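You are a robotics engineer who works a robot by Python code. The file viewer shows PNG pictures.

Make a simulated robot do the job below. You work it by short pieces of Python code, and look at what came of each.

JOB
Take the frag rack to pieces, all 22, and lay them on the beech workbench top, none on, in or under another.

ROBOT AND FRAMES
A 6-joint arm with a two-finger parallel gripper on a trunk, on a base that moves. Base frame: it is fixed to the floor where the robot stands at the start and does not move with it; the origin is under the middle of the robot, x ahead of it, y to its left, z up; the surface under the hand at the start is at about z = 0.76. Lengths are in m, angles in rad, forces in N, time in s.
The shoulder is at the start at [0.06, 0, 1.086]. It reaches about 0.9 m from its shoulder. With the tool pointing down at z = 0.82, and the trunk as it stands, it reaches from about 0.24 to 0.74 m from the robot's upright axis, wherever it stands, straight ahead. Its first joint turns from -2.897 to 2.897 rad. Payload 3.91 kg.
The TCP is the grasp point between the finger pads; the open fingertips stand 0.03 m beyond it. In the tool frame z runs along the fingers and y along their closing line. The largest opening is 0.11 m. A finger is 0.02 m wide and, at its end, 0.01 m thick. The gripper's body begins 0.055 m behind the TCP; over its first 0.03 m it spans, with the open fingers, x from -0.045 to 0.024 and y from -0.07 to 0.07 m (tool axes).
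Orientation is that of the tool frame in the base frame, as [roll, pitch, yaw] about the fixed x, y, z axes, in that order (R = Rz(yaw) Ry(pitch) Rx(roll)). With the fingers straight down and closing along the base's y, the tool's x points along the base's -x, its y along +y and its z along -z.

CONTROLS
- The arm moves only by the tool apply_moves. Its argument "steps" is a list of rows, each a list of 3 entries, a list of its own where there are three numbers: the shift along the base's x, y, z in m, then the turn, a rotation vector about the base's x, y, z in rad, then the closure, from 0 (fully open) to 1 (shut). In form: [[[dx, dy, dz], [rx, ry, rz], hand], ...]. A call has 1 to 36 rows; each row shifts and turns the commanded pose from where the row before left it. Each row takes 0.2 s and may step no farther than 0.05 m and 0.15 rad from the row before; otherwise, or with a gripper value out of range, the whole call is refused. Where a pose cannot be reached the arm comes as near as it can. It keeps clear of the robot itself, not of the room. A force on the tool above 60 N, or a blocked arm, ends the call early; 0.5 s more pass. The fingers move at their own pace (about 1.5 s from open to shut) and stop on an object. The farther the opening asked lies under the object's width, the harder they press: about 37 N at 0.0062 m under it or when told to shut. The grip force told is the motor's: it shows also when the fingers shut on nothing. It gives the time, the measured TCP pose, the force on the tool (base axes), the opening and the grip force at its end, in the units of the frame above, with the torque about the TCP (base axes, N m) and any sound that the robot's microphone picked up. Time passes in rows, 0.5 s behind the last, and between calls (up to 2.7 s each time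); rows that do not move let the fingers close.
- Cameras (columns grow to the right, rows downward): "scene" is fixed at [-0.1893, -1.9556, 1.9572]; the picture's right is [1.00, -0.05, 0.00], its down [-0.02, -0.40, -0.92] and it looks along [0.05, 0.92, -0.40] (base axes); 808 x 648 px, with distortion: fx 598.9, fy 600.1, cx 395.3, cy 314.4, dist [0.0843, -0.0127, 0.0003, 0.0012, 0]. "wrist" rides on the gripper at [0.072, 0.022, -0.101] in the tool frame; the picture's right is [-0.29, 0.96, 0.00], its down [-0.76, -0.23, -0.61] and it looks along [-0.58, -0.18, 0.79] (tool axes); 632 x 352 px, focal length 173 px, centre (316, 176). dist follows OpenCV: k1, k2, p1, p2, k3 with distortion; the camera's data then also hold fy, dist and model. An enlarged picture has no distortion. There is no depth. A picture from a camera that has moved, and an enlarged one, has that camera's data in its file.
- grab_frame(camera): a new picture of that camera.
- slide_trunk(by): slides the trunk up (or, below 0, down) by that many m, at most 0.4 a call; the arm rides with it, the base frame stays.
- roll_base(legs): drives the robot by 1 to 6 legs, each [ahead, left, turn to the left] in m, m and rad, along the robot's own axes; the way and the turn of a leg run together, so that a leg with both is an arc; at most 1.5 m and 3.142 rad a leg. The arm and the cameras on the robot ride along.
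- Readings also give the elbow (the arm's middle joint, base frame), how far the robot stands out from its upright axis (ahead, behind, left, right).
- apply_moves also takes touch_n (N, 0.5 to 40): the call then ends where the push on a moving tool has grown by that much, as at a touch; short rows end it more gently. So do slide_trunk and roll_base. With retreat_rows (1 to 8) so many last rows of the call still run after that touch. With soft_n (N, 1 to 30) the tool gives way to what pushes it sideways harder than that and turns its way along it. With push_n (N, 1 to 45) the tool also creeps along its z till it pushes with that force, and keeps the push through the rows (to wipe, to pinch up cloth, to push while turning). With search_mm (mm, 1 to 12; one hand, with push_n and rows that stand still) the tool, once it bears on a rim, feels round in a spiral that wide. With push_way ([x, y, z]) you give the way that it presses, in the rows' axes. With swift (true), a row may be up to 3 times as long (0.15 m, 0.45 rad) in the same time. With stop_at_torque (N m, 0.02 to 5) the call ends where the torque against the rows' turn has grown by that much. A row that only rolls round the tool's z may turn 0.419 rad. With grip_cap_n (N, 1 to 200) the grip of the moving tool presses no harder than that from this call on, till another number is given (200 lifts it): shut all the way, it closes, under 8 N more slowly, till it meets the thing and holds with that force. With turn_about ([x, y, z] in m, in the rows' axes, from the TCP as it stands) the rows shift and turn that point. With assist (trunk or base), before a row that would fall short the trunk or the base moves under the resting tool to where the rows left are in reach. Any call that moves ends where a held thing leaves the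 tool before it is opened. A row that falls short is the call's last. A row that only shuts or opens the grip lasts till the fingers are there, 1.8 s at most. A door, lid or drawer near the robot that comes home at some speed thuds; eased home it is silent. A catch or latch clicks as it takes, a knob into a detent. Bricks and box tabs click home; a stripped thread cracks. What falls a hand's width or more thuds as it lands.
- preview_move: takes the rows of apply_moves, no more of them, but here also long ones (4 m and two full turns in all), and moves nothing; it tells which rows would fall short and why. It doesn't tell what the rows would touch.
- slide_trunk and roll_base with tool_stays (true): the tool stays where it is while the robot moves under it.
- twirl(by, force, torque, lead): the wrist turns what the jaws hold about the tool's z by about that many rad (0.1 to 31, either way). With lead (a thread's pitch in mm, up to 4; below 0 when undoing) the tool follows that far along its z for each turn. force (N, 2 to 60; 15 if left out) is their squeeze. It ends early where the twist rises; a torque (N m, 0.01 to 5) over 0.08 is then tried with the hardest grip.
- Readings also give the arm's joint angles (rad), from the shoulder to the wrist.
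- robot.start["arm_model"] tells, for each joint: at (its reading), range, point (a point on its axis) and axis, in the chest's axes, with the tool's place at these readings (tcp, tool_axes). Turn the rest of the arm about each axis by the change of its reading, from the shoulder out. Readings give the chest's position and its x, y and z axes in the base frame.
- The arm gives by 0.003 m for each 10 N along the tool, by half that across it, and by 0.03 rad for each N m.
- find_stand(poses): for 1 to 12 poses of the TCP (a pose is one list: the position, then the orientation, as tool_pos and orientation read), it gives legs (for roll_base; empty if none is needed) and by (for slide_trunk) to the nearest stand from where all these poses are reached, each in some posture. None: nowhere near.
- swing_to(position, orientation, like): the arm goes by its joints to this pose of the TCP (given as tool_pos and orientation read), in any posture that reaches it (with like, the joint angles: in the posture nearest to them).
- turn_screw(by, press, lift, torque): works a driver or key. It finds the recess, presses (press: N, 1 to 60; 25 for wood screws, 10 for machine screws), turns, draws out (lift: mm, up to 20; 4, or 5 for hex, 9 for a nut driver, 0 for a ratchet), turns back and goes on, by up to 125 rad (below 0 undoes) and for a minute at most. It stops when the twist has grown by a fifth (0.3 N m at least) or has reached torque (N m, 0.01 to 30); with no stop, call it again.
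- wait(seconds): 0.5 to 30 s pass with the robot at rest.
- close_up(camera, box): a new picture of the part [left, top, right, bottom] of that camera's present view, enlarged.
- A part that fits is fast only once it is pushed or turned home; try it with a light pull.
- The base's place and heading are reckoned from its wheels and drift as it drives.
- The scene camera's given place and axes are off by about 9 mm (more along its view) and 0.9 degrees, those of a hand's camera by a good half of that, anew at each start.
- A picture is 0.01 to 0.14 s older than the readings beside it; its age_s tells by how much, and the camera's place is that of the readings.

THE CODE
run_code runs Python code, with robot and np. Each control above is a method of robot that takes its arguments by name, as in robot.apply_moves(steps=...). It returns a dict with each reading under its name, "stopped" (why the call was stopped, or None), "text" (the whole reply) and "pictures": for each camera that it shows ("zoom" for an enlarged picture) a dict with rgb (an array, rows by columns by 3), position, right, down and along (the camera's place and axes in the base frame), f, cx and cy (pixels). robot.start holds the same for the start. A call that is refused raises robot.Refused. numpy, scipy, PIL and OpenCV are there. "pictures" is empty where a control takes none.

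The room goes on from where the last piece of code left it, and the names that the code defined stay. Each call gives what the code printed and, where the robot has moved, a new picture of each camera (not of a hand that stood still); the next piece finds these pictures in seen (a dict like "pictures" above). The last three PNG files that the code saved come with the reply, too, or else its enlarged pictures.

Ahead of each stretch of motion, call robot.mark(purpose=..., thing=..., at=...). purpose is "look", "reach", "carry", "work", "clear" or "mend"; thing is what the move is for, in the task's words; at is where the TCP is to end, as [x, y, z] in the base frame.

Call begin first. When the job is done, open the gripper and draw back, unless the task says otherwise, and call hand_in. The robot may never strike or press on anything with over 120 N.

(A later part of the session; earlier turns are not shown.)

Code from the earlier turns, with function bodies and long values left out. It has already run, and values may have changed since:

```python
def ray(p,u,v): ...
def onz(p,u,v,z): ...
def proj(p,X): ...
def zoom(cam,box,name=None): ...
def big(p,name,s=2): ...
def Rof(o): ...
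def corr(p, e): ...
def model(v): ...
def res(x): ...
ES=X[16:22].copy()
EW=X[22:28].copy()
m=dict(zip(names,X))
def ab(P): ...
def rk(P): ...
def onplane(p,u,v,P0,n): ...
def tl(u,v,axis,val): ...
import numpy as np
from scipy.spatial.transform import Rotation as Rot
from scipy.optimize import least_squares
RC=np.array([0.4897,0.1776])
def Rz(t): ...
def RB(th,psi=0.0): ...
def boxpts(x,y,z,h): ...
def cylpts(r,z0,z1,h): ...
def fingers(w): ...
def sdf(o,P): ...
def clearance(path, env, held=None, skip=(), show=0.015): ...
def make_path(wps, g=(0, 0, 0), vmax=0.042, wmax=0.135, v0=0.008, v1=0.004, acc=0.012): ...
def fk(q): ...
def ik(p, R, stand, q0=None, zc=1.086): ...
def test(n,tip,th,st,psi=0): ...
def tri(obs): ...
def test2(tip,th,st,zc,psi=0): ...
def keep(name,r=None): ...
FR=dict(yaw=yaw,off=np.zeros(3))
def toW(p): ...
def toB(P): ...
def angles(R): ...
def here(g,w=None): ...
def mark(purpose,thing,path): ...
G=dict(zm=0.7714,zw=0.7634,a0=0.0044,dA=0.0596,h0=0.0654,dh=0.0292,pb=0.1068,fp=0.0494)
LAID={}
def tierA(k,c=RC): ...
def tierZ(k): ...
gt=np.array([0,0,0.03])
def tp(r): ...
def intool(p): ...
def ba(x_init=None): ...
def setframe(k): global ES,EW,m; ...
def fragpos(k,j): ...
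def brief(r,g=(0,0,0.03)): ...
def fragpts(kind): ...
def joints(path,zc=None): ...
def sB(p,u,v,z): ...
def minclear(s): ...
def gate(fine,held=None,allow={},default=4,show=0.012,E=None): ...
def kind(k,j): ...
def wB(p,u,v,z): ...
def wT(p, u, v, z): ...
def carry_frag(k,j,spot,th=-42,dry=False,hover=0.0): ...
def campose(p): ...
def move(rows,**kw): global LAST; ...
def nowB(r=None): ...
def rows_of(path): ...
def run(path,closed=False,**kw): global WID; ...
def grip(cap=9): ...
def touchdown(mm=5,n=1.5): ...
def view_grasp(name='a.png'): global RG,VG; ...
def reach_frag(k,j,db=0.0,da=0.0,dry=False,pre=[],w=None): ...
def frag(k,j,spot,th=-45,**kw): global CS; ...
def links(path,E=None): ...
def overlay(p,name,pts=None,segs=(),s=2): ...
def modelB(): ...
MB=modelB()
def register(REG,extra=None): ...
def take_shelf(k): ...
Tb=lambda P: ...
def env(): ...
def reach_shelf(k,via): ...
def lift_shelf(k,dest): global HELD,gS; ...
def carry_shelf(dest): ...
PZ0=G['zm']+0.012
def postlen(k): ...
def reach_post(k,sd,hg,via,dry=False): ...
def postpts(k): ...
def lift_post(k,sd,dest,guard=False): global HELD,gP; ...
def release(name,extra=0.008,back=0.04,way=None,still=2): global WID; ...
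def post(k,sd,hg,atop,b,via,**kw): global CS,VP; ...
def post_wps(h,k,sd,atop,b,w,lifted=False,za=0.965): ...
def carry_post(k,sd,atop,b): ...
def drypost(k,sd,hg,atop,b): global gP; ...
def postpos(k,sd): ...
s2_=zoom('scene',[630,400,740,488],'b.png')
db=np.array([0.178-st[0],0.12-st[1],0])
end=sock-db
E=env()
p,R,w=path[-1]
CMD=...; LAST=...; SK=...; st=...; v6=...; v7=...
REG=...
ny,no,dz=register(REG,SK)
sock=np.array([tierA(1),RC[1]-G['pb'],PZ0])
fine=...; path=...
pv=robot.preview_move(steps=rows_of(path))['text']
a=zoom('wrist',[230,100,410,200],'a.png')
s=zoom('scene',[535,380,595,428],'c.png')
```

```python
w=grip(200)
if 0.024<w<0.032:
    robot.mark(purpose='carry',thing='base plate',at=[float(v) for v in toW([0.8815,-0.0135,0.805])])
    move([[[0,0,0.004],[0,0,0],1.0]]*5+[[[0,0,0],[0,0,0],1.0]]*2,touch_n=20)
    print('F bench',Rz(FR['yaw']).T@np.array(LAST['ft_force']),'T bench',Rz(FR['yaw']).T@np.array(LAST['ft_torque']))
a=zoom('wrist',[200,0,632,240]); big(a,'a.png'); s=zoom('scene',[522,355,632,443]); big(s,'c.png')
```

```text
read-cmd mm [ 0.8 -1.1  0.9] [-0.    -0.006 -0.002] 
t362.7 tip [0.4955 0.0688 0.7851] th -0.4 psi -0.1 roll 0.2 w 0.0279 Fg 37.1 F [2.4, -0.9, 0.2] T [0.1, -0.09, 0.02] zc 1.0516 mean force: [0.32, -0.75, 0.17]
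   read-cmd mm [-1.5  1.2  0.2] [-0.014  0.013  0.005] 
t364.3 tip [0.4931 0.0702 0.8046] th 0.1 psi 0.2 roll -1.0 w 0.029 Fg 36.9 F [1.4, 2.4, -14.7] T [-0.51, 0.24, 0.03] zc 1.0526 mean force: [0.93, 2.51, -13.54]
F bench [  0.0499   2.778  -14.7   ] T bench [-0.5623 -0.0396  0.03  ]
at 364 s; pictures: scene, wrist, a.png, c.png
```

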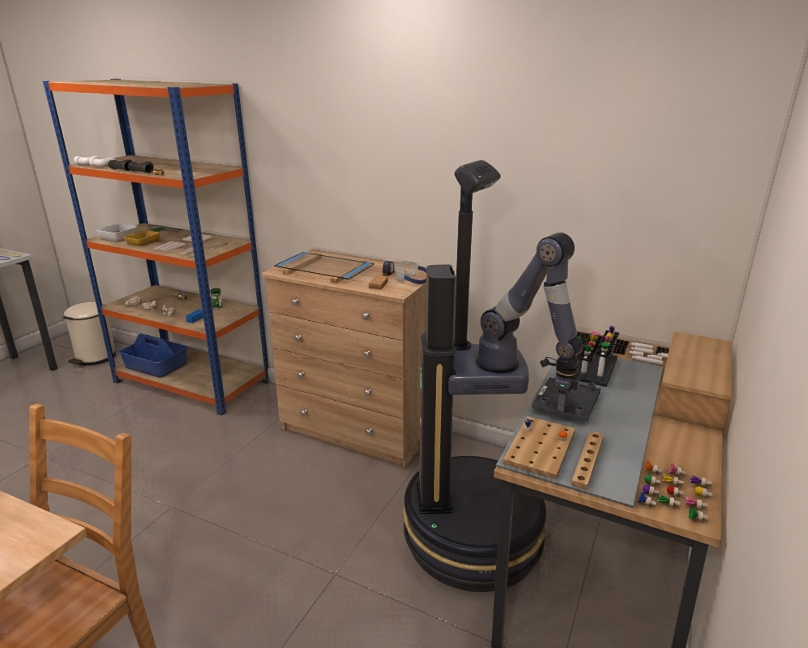

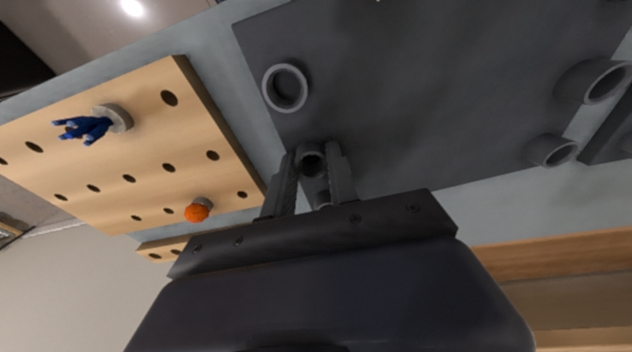

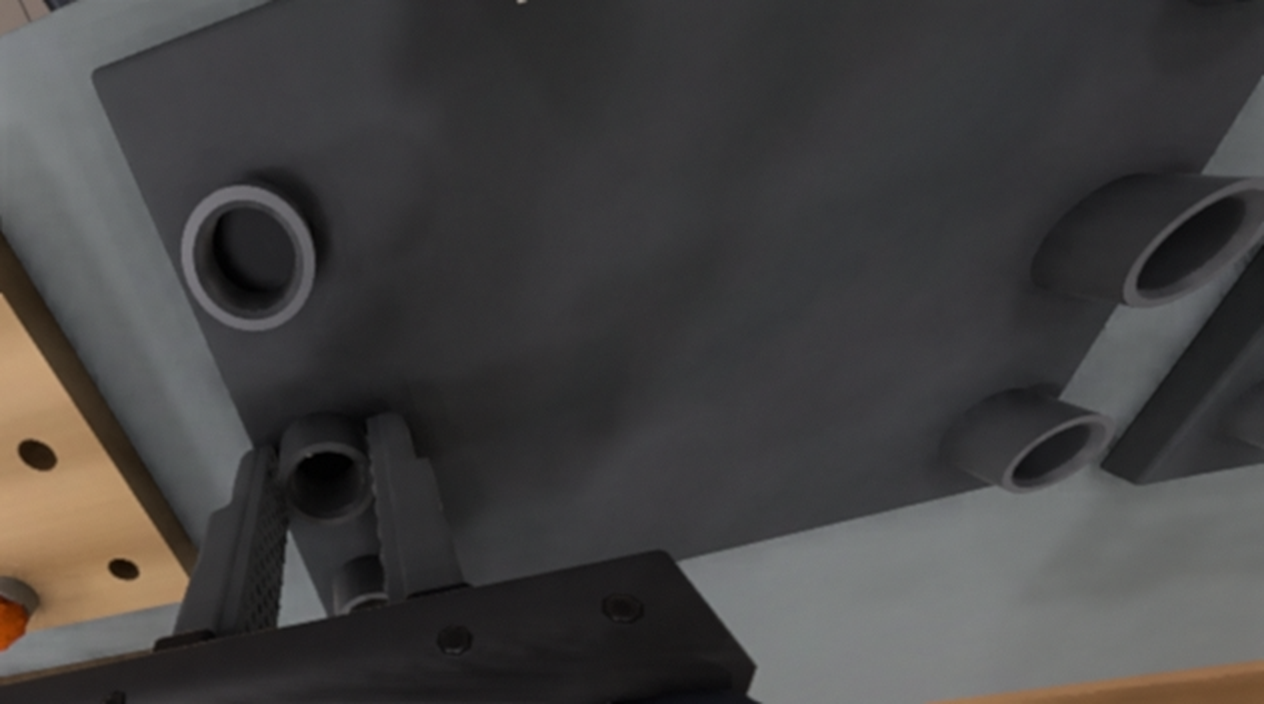

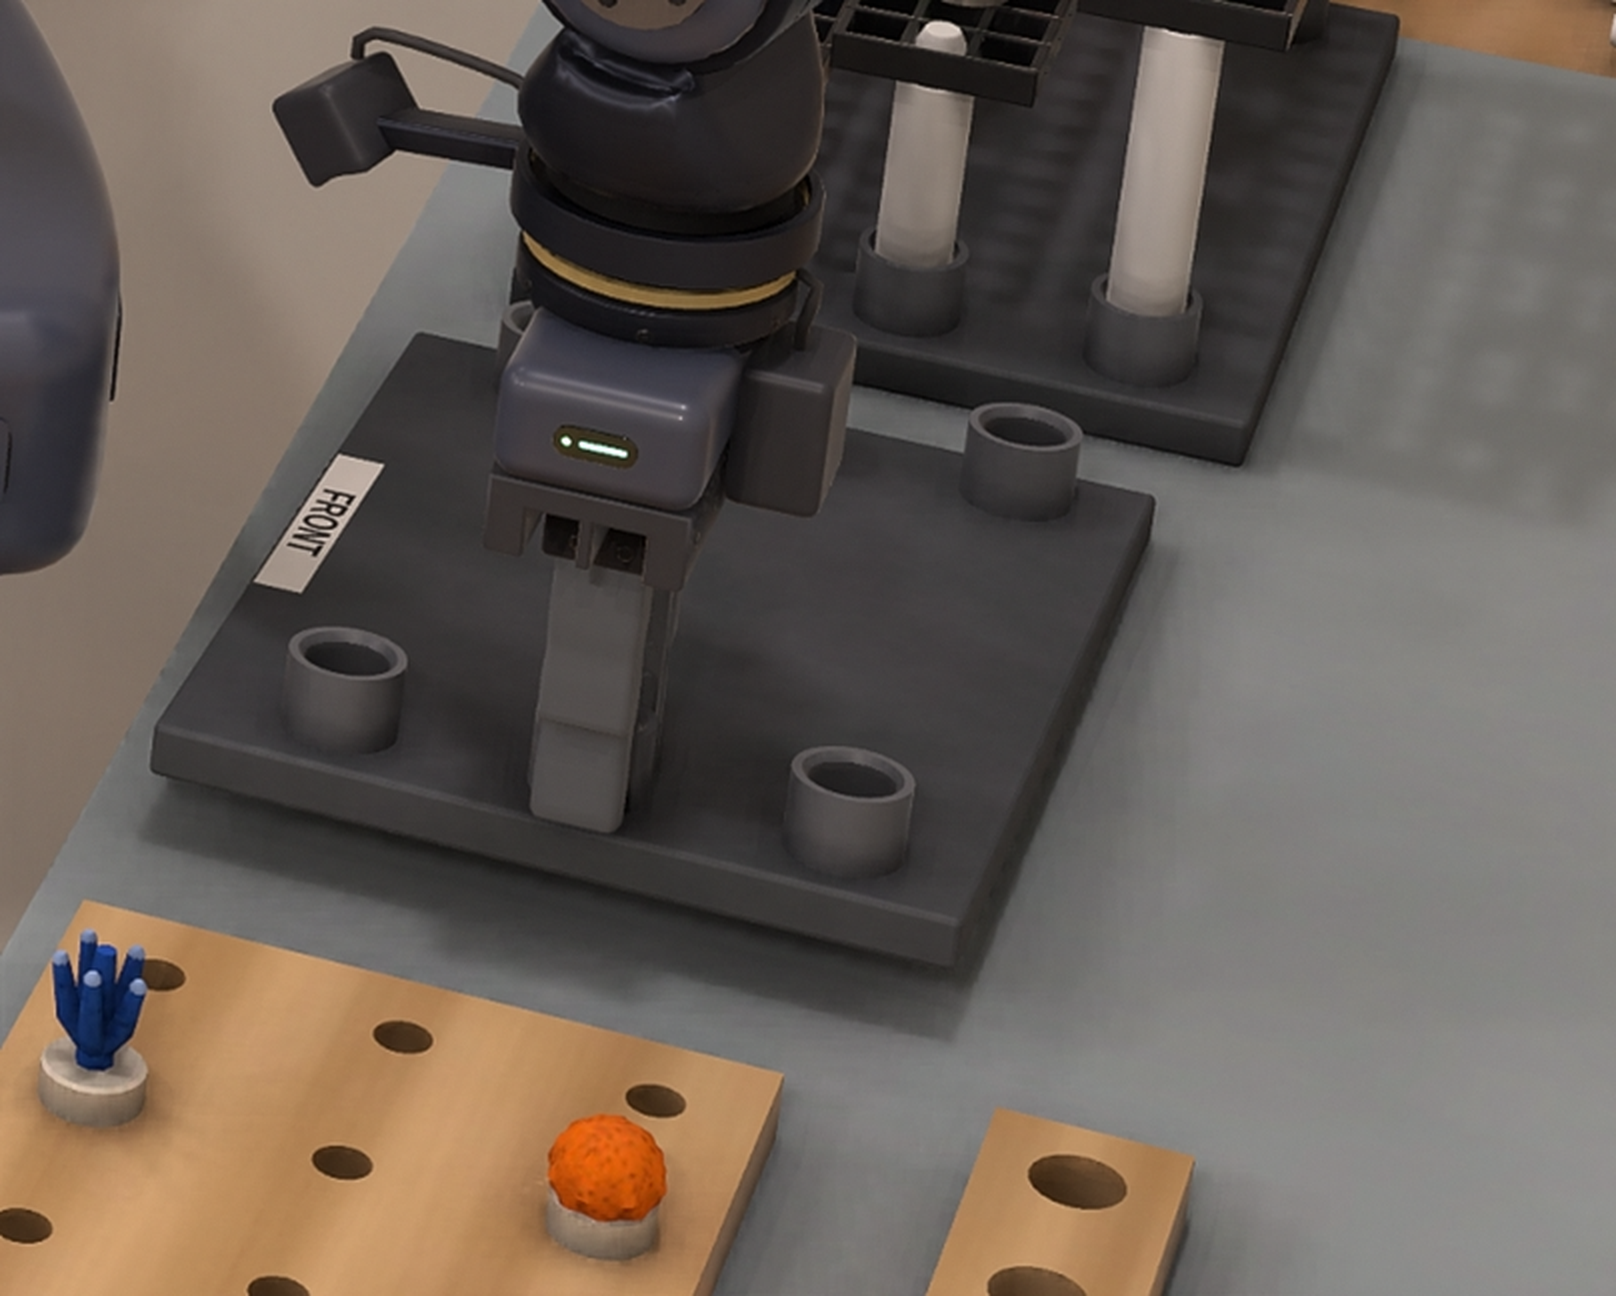

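```python
def Bv(v): return [float(x) for x in Rz(FR['yaw'])@np.array(v,float)]
def ft():
    Z=Rz(FR['yaw']).T; print('   F bench',Z@np.array(LAST['ft_force']),'T bench',Z@np.array(LAST['ft_torque']))
move([[Bv([0.005,0,0]),[0,0,0],1.0]]*7,touch_n=22); ft()
a=zoom('wrist',[200,0,632,240]); big(a,'a.png'); s=zoom('scene',[522,355,632,443]); big(s,'c.png')
```

```text
read-cmd mm [-0.2  0.3  0.8] [-0.009  0.007  0.003] 
t366.1 tip [0.5291 0.0696 0.8053] th -0.0 psi 0.2 roll -0.8 w 0.0283 Fg 36.7 F [-1.1, 0.5, -12.7] T [-0.44, 0.26, -0.07] zc 1.0526
   F bench [ -1.2041  -0.1008 -12.7   ] T bench [-0.5109  0.0121 -0.07  ]
at 366 s; pictures: scene, wrist, a.png, c.png
```

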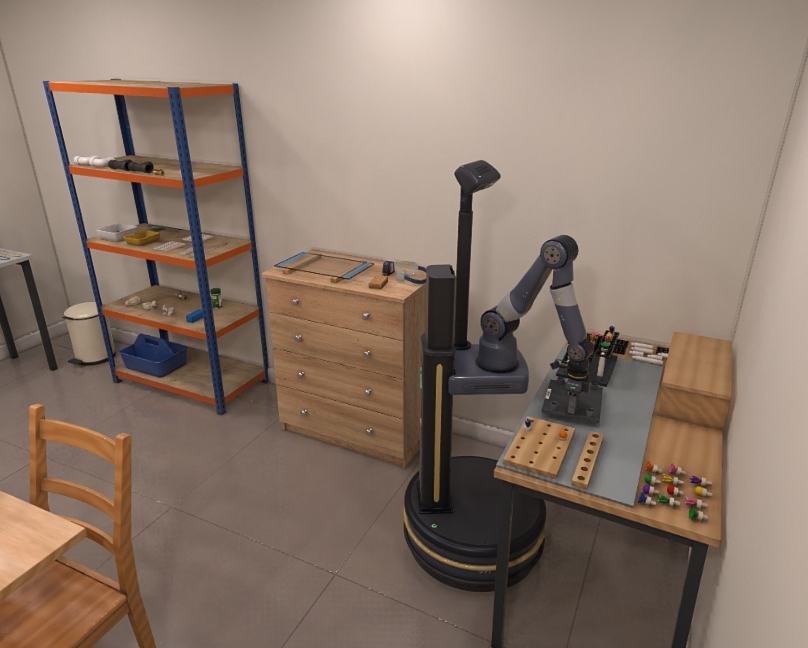

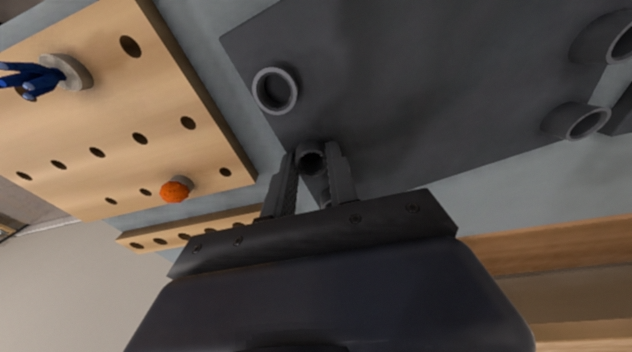

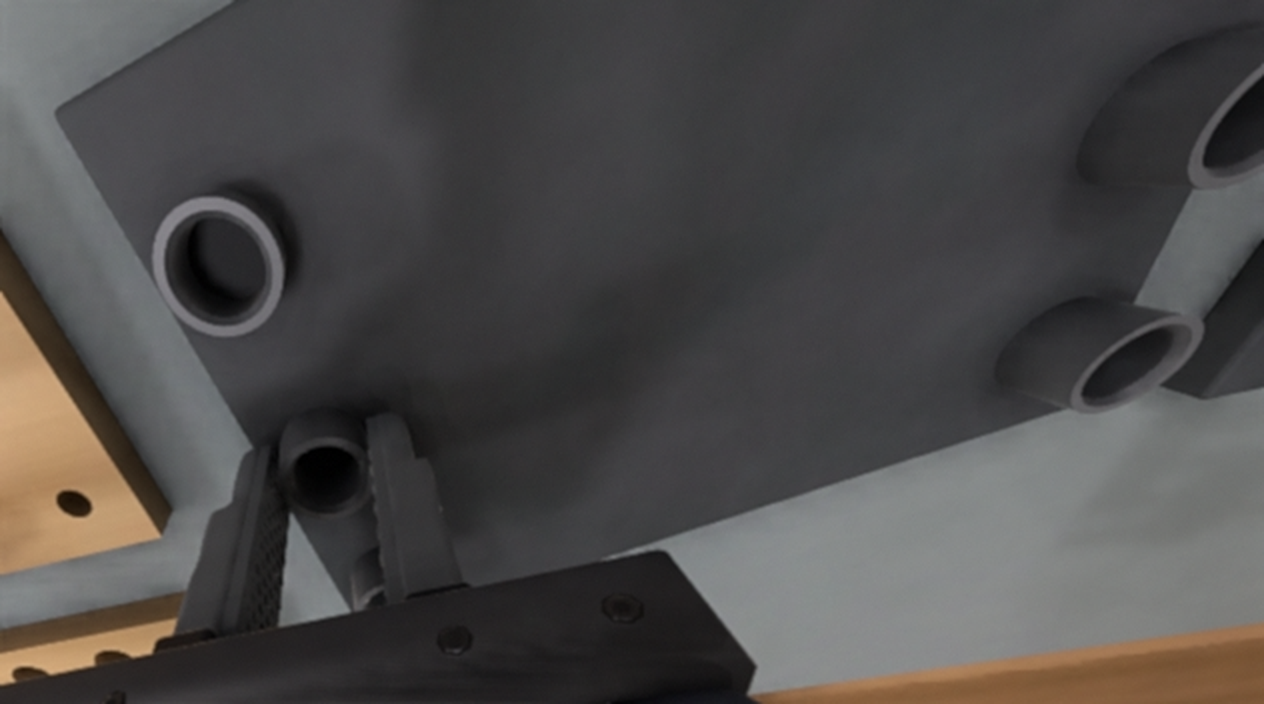

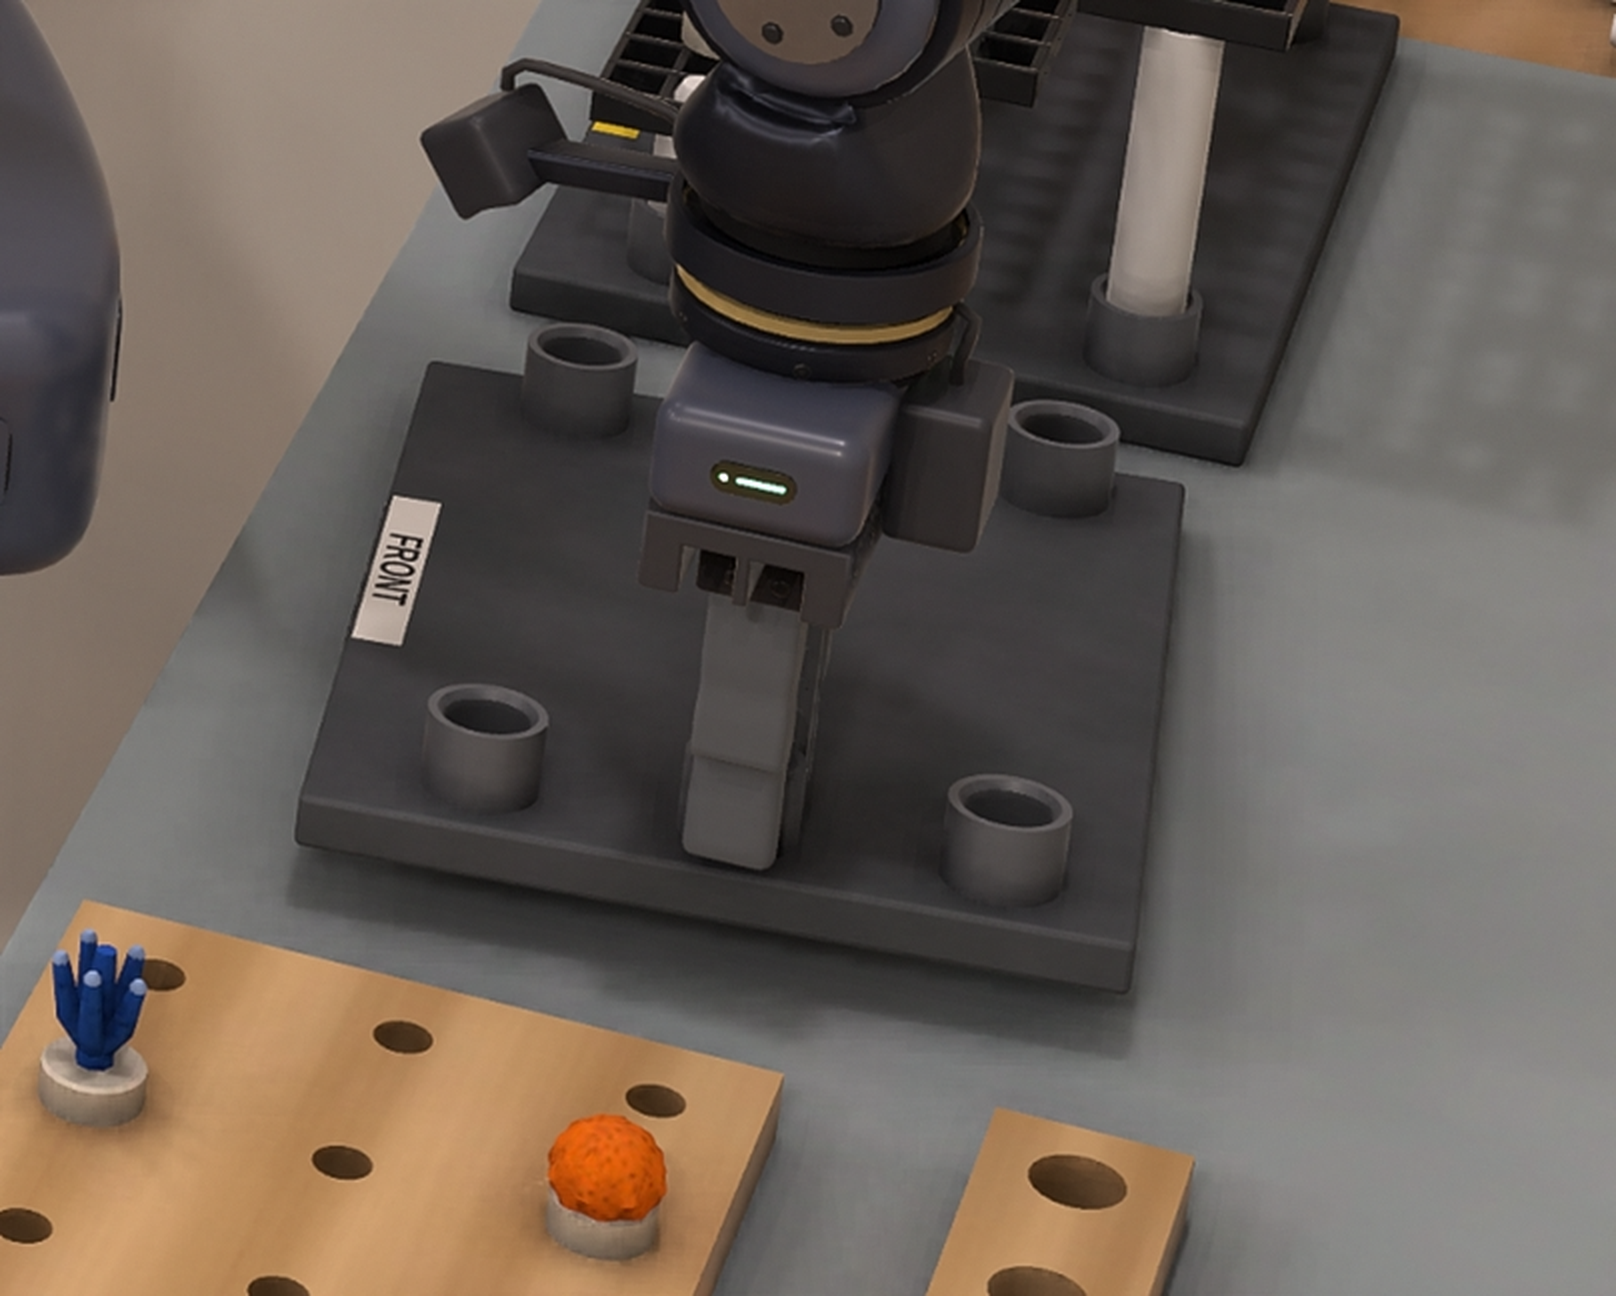

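```python
PL={f'K{k}{sd}':np.array([G['a0']+(k-1)*G['dA'],(1 if sd=='l' else -1)*G['pb'],.033]) for k in range(3) for sd in 'lr'}
for fa,sa in (('f',-1),('b',1)):
    for fb,sb in (('r',-1),('l',1)):
        PL[f'P{fa}{fb}t']=np.array([sa*.095,sb*.128,.012]); PL[f'P{fa}{fb}b']=np.array([sa*.095,sb*.128,0])
def fit_tool(p,o,s=2):
    q=corr(intool(p),EW); R0_=RB(0).T
    def T(x,P): return R0_@(Rot.from_rotvec(x[3:]).apply(P-PL['K1r'])+x[:3])+gt
    f=lambda x: np.concatenate([proj(q,T(x,PL[k]))-np.array(uv)/s for k,uv in o.items()])
    r=least_squares(f,np.array([0,0,.018,0,0,0.]),x_scale=.01); print('socket top rel. tip',r.x[:3],'rot deg',np.degrees(r.x[3:]),'res',np.round(r.fun,1))
fit_tool(a,dict(K0r=(249,257),K1r=(325,478),K2l=(1060,452),K1l=(1195,243),Pfrt=(93,74)))
fit_tool(a,dict(K0r=(219,265),K1r=(325,474),K2l=(1137,361),Pfrt=(56,110)))
def sproj(p,Pb): return proj(corr(p,ES),Rz(m['yaw'])@(Pb-np.r_[RC,0])+[m['x0'],m['y0'],0])
def fit_scene(p,o,s=2,flat=False,z=None,x0=None):
    def T(x,P):
        if flat: return Rz(x[2])@P+[x[0],x[1],z]
        return Rot.from_euler('xyz',[x[4],x[5],x[2]]).apply(P)+[x[0],x[1],x[3]]
    def f(x):
        r=np.concatenate([sproj(p,T(x,PL[k]))-np.array(uv)/s for k,uv in o.items()])
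        if not flat: r=np.r_[r,(min(T(x,PL[k])[2] for k in ('Pflb','Pblb'))-G['zm'])/.0003]
        return r
    r=least_squares(f,np.array(x0 or ([.5,.18,0] if flat else [.5,.18,0,.78,0,0.])),x_scale=.01); x=r.x
    print('centre',x[:2],'yaw',round(np.degrees(x[2]),1),'' if flat else f'z {x[3]:.4f} roll {np.degrees(x[4]):.1f} pitch {np.degrees(x[5]):.1f}','K1r',T(x,PL['K1r']),'res',np.round(np.abs(r.fun).max(),1))
    return x,{k:T(x,P) for k,P in PL.items()}
fit_scene(s,dict(K0r=(347,652),K2r=(852,772),K2l=(1026,428),Pfrt=(155,730),Pfrb=(150,771),Pbrt=(959,922),Pbrb=(953,966),Pblt=(1156,495),Pflt=(418,333)))
x,PP=fit_scene(s,dict(K0r=(487,709),K2r=(1009,801),K2l=(1063,423),K0l=(582,346),Pfrt=(300,798),Pfrb=(296,843),Pbrt=(1134,948),Pbrb=(1129,993),Pblt=(1186,484),Pflt=(430,362)))
```

```text
socket top rel. tip [-0.0008 -0.      0.0129] rot deg [-2.8923 -0.7765 -0.5878] res [-1.3  0.6  0.2  0.7 -0.6  0.6  0.2 -1.   1.3 -0.7]
socket top rel. tip [-0.0014  0.0002  0.0113] rot deg [-2.7133 -0.8781  6.5524] res [-1.   0.6  0.3  0.3 -0.1 -0.2  0.8 -0.7]
centre [0.4883 0.1772] yaw -0.7 z 0.7801 roll -4.5 pitch 0.1 K1r [0.4916 0.0723 0.8215] res 1.7
centre [0.5106 0.1751] yaw 6.5 z 0.7793 roll -4.0 pitch 0.3 K1r [0.5272 0.0711 0.8197] res 1.6
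at 366 s; pictures: none, as the robot has not moved
```

```python
robot.mark(purpose='mend',thing='base plate',at=[float(v) for v in toW(nowB()[0]-[0,0,0.018])])
move([[[0,0,-0.004],[0,0,0],1.0]]*4+[[[0,0,-0.002],[0,0,0],1.0]],touch_n=13); ft()
s=zoom('scene',[522,355,632,443]); big(s,'c.png'); a=zoom('wrist',[200,0,632,240],'a.png')
```

```text
read-cmd mm [ 0.8 -2.4  1.2] [ 0.007 -0.001 -0.002] 
t367.4 tip [0.53   0.0675 0.7879] th 0.1 psi -0.1 roll 0.0 w 0.0277 Fg 36.7 F [-0.5, -4.1, -7.9] T [-0.15, 0.16, -0.23] zc 1.0528
   F bench [ 1.5656 -3.8221 -7.9   ] T bench [-0.209   0.0664 -0.23  ]
at 367 s; pictures: scene, wrist, c.png, a.png
```

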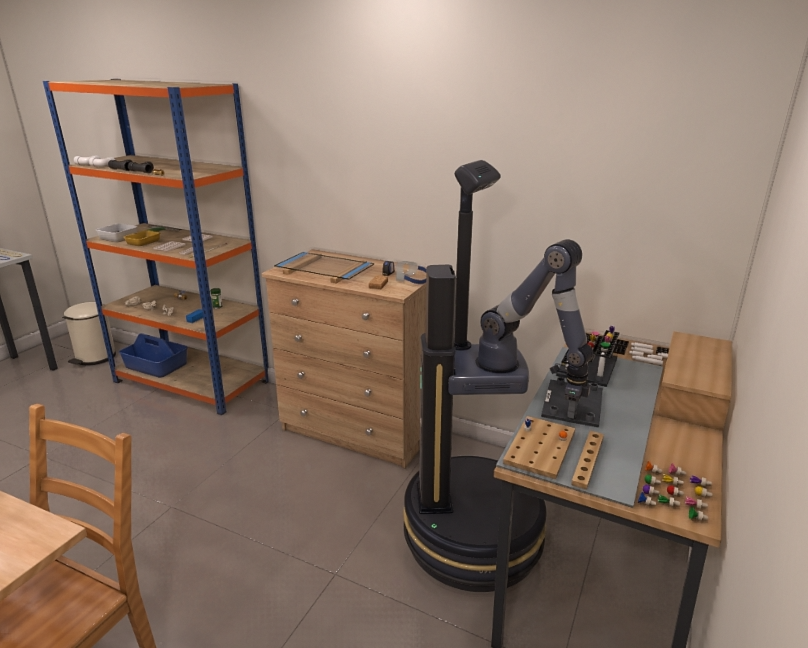

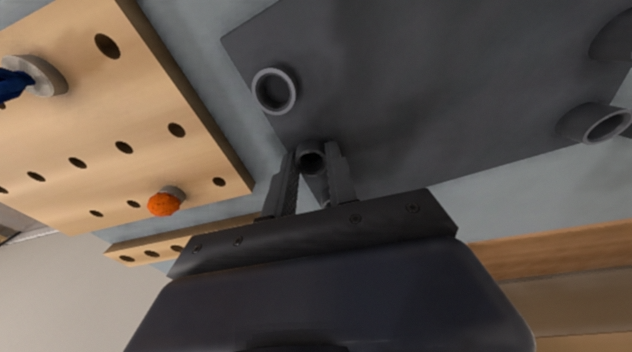

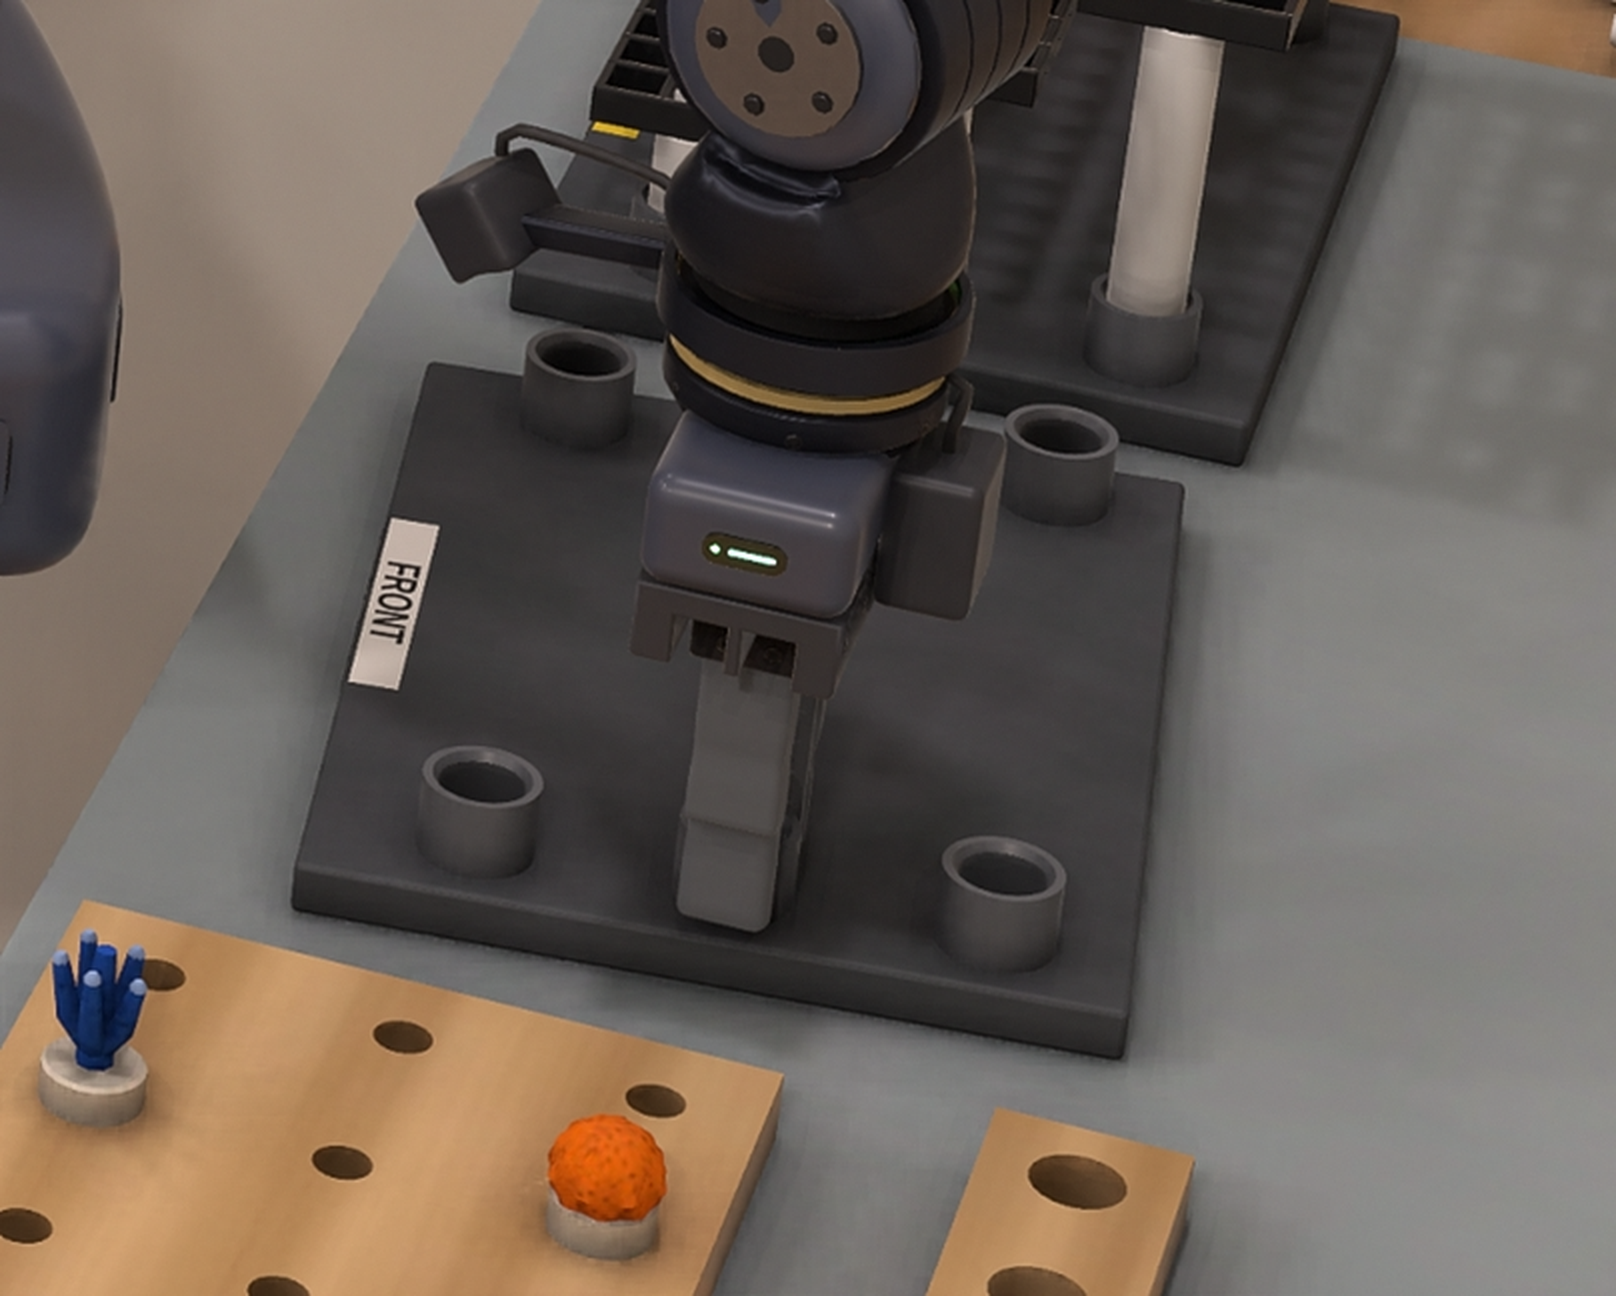

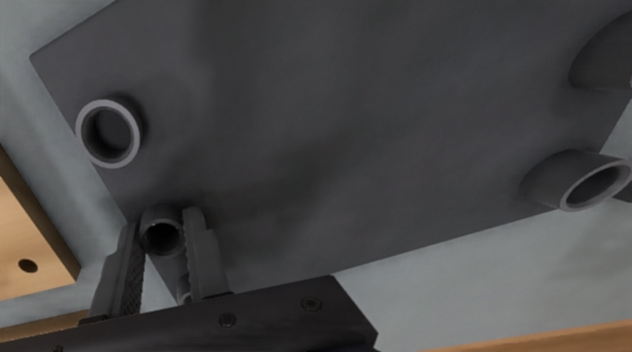

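```python
x,PP=fit_scene(s,dict(K0r=(482,772),K2r=(1004,865),K2l=(1061,428),K0l=(580,352),Pfrt=(295,865),Pfrb=(291,908),Pbrt=(1128,1014),Pbrb=(1123,1059),Pblt=(1185,484),Pflt=(429,363)))
for z in (0.787,0.790): print('strip',sB(s,1194/2,1159/2,z),sB(s,998/2,1109/2,z),'board',sB(s,783/2,1075/2,z))
print('strip (wrist)',wB(v7,293/2,571/2,.769),wB(v7,289/2,574/2,.788))
print('riser',sB(s2_,218,119,.762),sB(s2_,672,222,.762),'mat edge',sB(s2_,203,0,.77),sB(s2_,63,648,.77))
print('orange',sB(s2_,150,451,.79),sB(s2_,208,480,.78),'pink',sB(s2_,320,465,.79),sB(s2_,378,492,.78))
CORN=np.array([[-.095,-.128],[.095,-.128],[.095,.128],[-.095,.128]]); KR=np.array([G['a0'],-G['pb']])
def R2(p): return np.array([[np.cos(p),-np.sin(p)],[np.sin(p),np.cos(p)]])
from scipy.optimize import minimize_scalar
def trail(C,phi,pts,sup):
    out=[(np.array(C),phi)]; K=np.array(C)+R2(phi)@KR
    for P in pts:
        P=np.array(P); n=max(1,int(np.linalg.norm(P-K)/.004)); d=(P-K)/n
        for i in range(n):
            r=(sup-KR)@R2(phi).T; f=lambda w: np.linalg.norm(d+w*np.c_[-r[:,1],r[:,0]],axis=1).sum()
            phi+=minimize_scalar(f,bounds=(-.1,.1),method='bounded',options=dict(xatol=1e-7)).x; K=K+d; out.append((K-R2(phi)@KR,phi))
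    return out
OB2={'strip':((.60,-.28),(.646,.003)),'board':((.393,-.27),(.556,-.004)),'riser':((.788,.241),(.98,.70)),'sample':((.41,.353),(.602,.61)),'orange':((.783,-.112),(.83,-.076)),'pink':((.845,-.09),(.893,-.054))}
EDGE=np.vstack([CORN[i]+(CORN[(i+1)%4]-CORN[i])*np.linspace(0,1,120)[:,None] for i in range(4)])
def clr2(poses):
    b={}
    for C,p in poses:
        P=EDGE@R2(p).T+C
        for n,(lo,hi) in OB2.items():
            lo,hi=np.array(lo),np.array(hi); q=np.abs(P-(lo+hi)/2)-(hi-lo)/2; d=(np.linalg.norm(np.maximum(q,0),axis=1)+np.minimum(q.max(1),0)).min(); b[n]=min(b.get(n,1),d)
    return {n:round(1000*v) for n,v in b.items()}
UNI=np.array([[a_,b_] for a_ in np.linspace(-.085,.085,7) for b_ in np.linspace(-.115,.115,9)])
C0=x[:2]; p0=x[2]
for dp in (0.10,0.115,0.13):
    C1=C0+dp*np.array([np.cos(p0),np.sin(p0)]); K1=C1+R2(p0)@KR
    for nm,sup in (('corners',CORN),('uniform',UNI)):
        T_=trail(C1,p0,[(0.735,0.062),(0.793,-0.03)],sup); print(dp,nm,K1,T_[-1][0],round(np.degrees(T_[-1][1]),1),clr2(T_))
```

```text
centre [0.5107 0.1756] yaw 6.7 z 0.7704 roll 0.0 pitch 0.3 K1r [0.528  0.0691 0.8033] res 1.8
strip [ 0.6447 -0.0022  0.787 ] [ 0.6015 -0.0011  0.787 ] board [ 0.5551 -0.0084  0.787 ]
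strip [ 0.6451 -0.0068  0.79  ] [ 0.6021 -0.0058  0.79  ] board [ 0.5557 -0.0131  0.79  ]
strip (wrist) [ 0.6568 -0.0042  0.769 ] [ 0.6419 -0.0006  0.788 ]
riser [0.7875 0.2393 0.762 ] [0.9829 0.2368 0.762 ] mat edge [0.7701 0.3375 0.77  ] [ 0.7711 -0.2104  0.77  ]
orange [ 0.788  -0.0901  0.79  ] [ 0.8116 -0.0856  0.78  ] pink [ 0.852  -0.0696  0.79  ] [ 0.8753 -0.0637  0.78  ]
0.1 corners [0.6271 0.0808] [0.7368 0.0621] 29.0 {'strip': -1, 'board': 37, 'riser': 37, 'sample': 37, 'orange': 15, 'pink': 26}
0.1 uniform [0.6271 0.0808] [0.7304 0.0578] 33.1 {'strip': -5, 'board': 35, 'riser': 53, 'sample': 37, 'orange': 13, 'pink': 28}
0.115 corners [0.642  0.0826] [0.7399 0.0639] 27.1 {'strip': 2, 'board': 44, 'riser': 29, 'sample': 37, 'orange': 16, 'pink': 25}
0.115 uniform [0.642  0.0826] [0.7333 0.0599] 31.2 {'strip': -3, 'board': 42, 'riser': 46, 'sample': 37, 'orange': 14, 'pink': 27}
0.13 corners [0.6569 0.0843] [0.7434 0.0658] 25.0 {'strip': 5, 'board': 51, 'riser': 20, 'sample': 37, 'orange': 17, 'pink': 24}
0.13 uniform [0.6569 0.0843] [0.7365 0.0619] 29.2 {'strip': 1, 'board': 50, 'riser': 37, 'sample': 37, 'orange': 15, 'pink': 26}
at 367 s; pictures: none, as the robot has not moved
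```

```python
import inspect
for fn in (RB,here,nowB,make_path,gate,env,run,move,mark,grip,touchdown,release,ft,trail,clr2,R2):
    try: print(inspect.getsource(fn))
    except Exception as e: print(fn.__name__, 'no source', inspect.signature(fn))
print(PL); print(G); print('KR',KR); print('OB2',OB2)
print(nowB()); print(ft()); print(CMD)
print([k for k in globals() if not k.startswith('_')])
```

```text
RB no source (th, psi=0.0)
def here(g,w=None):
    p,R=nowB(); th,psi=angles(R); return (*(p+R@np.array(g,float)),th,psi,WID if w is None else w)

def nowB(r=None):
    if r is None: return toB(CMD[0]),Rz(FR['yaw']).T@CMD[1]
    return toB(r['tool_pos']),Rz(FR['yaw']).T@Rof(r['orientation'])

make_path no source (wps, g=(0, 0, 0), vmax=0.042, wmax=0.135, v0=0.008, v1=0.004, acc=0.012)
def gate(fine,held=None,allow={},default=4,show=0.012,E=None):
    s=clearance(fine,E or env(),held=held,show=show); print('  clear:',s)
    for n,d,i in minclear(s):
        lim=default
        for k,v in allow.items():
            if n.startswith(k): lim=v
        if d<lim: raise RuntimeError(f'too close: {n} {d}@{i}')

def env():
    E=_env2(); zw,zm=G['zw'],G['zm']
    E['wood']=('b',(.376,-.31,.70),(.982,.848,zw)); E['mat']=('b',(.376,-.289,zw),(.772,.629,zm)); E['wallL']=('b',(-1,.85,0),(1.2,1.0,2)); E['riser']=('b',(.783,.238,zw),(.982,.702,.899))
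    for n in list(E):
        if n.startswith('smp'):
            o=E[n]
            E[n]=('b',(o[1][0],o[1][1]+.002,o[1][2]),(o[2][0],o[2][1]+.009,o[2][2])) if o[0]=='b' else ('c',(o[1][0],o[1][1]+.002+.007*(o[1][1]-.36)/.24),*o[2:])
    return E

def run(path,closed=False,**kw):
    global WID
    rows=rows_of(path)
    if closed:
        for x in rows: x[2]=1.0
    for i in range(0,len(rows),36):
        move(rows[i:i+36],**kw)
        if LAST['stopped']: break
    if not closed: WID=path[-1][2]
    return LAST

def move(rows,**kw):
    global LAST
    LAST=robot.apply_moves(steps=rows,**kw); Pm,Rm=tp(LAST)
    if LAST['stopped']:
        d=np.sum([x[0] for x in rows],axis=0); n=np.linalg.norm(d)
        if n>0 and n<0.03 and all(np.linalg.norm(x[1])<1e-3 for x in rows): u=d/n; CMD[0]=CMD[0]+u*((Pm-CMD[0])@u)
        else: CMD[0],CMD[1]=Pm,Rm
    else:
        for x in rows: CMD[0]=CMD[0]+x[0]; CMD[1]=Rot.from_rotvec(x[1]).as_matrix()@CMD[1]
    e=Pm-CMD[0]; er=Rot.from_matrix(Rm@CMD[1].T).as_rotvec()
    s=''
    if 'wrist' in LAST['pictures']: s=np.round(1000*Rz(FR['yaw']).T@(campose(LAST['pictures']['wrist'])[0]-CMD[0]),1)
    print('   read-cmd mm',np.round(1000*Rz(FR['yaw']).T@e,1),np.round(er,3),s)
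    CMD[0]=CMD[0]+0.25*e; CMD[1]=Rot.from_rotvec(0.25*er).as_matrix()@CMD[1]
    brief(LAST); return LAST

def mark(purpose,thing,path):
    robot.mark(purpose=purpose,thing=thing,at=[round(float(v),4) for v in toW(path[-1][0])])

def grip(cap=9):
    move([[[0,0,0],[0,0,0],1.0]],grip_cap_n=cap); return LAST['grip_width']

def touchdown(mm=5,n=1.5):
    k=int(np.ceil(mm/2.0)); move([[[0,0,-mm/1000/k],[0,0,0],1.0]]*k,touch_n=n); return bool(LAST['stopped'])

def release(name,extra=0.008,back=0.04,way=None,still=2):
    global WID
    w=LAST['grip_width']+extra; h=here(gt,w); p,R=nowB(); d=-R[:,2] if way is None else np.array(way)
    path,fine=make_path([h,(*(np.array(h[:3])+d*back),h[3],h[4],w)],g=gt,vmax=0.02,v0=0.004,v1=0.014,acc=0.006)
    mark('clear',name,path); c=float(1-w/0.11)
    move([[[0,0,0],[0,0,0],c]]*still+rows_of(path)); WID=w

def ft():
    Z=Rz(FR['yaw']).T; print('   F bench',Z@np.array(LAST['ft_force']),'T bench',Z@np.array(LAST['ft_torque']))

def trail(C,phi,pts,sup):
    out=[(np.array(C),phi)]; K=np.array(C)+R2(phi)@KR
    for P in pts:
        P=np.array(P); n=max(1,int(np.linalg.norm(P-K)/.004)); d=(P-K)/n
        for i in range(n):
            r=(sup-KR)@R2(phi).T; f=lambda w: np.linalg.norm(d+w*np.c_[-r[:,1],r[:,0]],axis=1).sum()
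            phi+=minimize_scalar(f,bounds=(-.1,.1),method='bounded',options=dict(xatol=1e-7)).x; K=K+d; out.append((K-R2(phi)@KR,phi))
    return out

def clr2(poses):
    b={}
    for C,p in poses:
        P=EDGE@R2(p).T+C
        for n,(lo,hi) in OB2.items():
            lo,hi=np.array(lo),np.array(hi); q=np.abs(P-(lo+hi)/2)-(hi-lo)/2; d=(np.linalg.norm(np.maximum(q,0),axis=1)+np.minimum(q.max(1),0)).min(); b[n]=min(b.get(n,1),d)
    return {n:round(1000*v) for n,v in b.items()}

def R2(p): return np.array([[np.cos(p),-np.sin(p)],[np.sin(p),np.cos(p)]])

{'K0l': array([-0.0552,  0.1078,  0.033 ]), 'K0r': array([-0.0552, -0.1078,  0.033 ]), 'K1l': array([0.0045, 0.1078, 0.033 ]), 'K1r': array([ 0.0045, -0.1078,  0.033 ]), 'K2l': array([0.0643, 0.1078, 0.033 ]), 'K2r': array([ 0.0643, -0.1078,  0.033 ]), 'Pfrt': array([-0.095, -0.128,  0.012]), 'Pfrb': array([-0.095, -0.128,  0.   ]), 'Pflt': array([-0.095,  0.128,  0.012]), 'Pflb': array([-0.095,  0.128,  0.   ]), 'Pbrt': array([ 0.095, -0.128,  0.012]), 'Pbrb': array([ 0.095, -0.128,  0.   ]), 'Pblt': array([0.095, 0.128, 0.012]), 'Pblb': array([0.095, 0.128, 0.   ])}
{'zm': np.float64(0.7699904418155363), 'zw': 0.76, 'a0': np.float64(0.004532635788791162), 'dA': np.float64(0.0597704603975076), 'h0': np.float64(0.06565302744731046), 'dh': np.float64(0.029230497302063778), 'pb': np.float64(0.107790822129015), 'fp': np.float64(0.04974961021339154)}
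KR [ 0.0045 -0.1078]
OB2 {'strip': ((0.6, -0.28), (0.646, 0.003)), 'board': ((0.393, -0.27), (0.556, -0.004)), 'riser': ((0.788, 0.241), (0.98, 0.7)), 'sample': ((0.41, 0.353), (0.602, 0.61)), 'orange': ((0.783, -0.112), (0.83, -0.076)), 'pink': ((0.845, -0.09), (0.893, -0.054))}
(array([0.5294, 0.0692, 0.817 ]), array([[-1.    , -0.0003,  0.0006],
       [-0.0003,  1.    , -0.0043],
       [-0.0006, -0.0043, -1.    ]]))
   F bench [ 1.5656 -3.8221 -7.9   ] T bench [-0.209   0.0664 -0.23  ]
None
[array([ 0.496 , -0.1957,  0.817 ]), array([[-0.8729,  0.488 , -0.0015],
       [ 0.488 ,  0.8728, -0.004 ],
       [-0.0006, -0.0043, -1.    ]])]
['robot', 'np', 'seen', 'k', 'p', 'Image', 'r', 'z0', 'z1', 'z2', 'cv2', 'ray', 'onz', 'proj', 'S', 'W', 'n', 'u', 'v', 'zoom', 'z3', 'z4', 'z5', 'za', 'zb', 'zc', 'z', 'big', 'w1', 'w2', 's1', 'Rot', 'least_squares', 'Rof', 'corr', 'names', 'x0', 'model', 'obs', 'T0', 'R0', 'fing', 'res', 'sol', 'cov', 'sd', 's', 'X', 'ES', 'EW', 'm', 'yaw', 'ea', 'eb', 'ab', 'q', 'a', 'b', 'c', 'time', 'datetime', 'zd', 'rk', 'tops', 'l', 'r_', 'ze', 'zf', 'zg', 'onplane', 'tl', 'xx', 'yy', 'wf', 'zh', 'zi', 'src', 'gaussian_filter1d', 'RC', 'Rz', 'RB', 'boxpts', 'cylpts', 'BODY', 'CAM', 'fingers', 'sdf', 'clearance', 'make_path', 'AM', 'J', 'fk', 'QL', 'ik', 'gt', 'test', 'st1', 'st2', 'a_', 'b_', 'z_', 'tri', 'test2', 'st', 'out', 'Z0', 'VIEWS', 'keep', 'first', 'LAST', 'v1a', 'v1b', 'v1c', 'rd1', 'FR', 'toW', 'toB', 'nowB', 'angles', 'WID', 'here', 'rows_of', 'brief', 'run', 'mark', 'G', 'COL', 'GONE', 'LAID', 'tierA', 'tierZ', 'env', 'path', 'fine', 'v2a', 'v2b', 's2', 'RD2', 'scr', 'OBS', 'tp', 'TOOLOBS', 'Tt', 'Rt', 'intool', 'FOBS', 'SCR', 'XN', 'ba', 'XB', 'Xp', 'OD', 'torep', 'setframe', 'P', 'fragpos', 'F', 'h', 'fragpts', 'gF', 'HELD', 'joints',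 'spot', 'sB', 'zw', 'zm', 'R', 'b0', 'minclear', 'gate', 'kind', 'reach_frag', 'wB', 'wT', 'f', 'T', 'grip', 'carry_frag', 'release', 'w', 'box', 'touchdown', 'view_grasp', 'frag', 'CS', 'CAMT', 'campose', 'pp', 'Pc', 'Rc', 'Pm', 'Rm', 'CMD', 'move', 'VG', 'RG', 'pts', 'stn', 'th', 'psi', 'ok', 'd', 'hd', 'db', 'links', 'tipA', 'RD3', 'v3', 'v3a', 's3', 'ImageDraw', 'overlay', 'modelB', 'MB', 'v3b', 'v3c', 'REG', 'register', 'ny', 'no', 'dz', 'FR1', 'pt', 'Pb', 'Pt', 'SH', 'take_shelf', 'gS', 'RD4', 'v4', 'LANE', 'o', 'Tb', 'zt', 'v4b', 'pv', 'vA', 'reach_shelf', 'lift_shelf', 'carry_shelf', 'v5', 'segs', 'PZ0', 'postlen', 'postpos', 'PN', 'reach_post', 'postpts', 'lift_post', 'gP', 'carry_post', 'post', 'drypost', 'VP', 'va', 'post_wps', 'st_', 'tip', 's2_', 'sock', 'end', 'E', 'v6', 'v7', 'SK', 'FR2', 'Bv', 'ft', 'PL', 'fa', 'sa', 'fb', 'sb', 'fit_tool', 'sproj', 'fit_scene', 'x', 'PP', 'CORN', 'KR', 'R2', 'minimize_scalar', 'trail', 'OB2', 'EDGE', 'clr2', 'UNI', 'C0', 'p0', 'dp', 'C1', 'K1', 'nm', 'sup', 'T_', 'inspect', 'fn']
at 367 s; pictures: none, as the robot has not moved
```

```python
r=robot.grab_frame(camera='scene'); big(r['pictures']['scene'],'s_now.png')
r2=robot.grab_frame(camera='wrist'); big(r2['pictures']['wrist'],'w_now.png')
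zz=zoom('scene',[500,280,780,504],'z_now.png')
print(r['text'][:1500])
```

```text
taken
at 367 s; pictures: s_now.png, w_now.png, z_now.png
```

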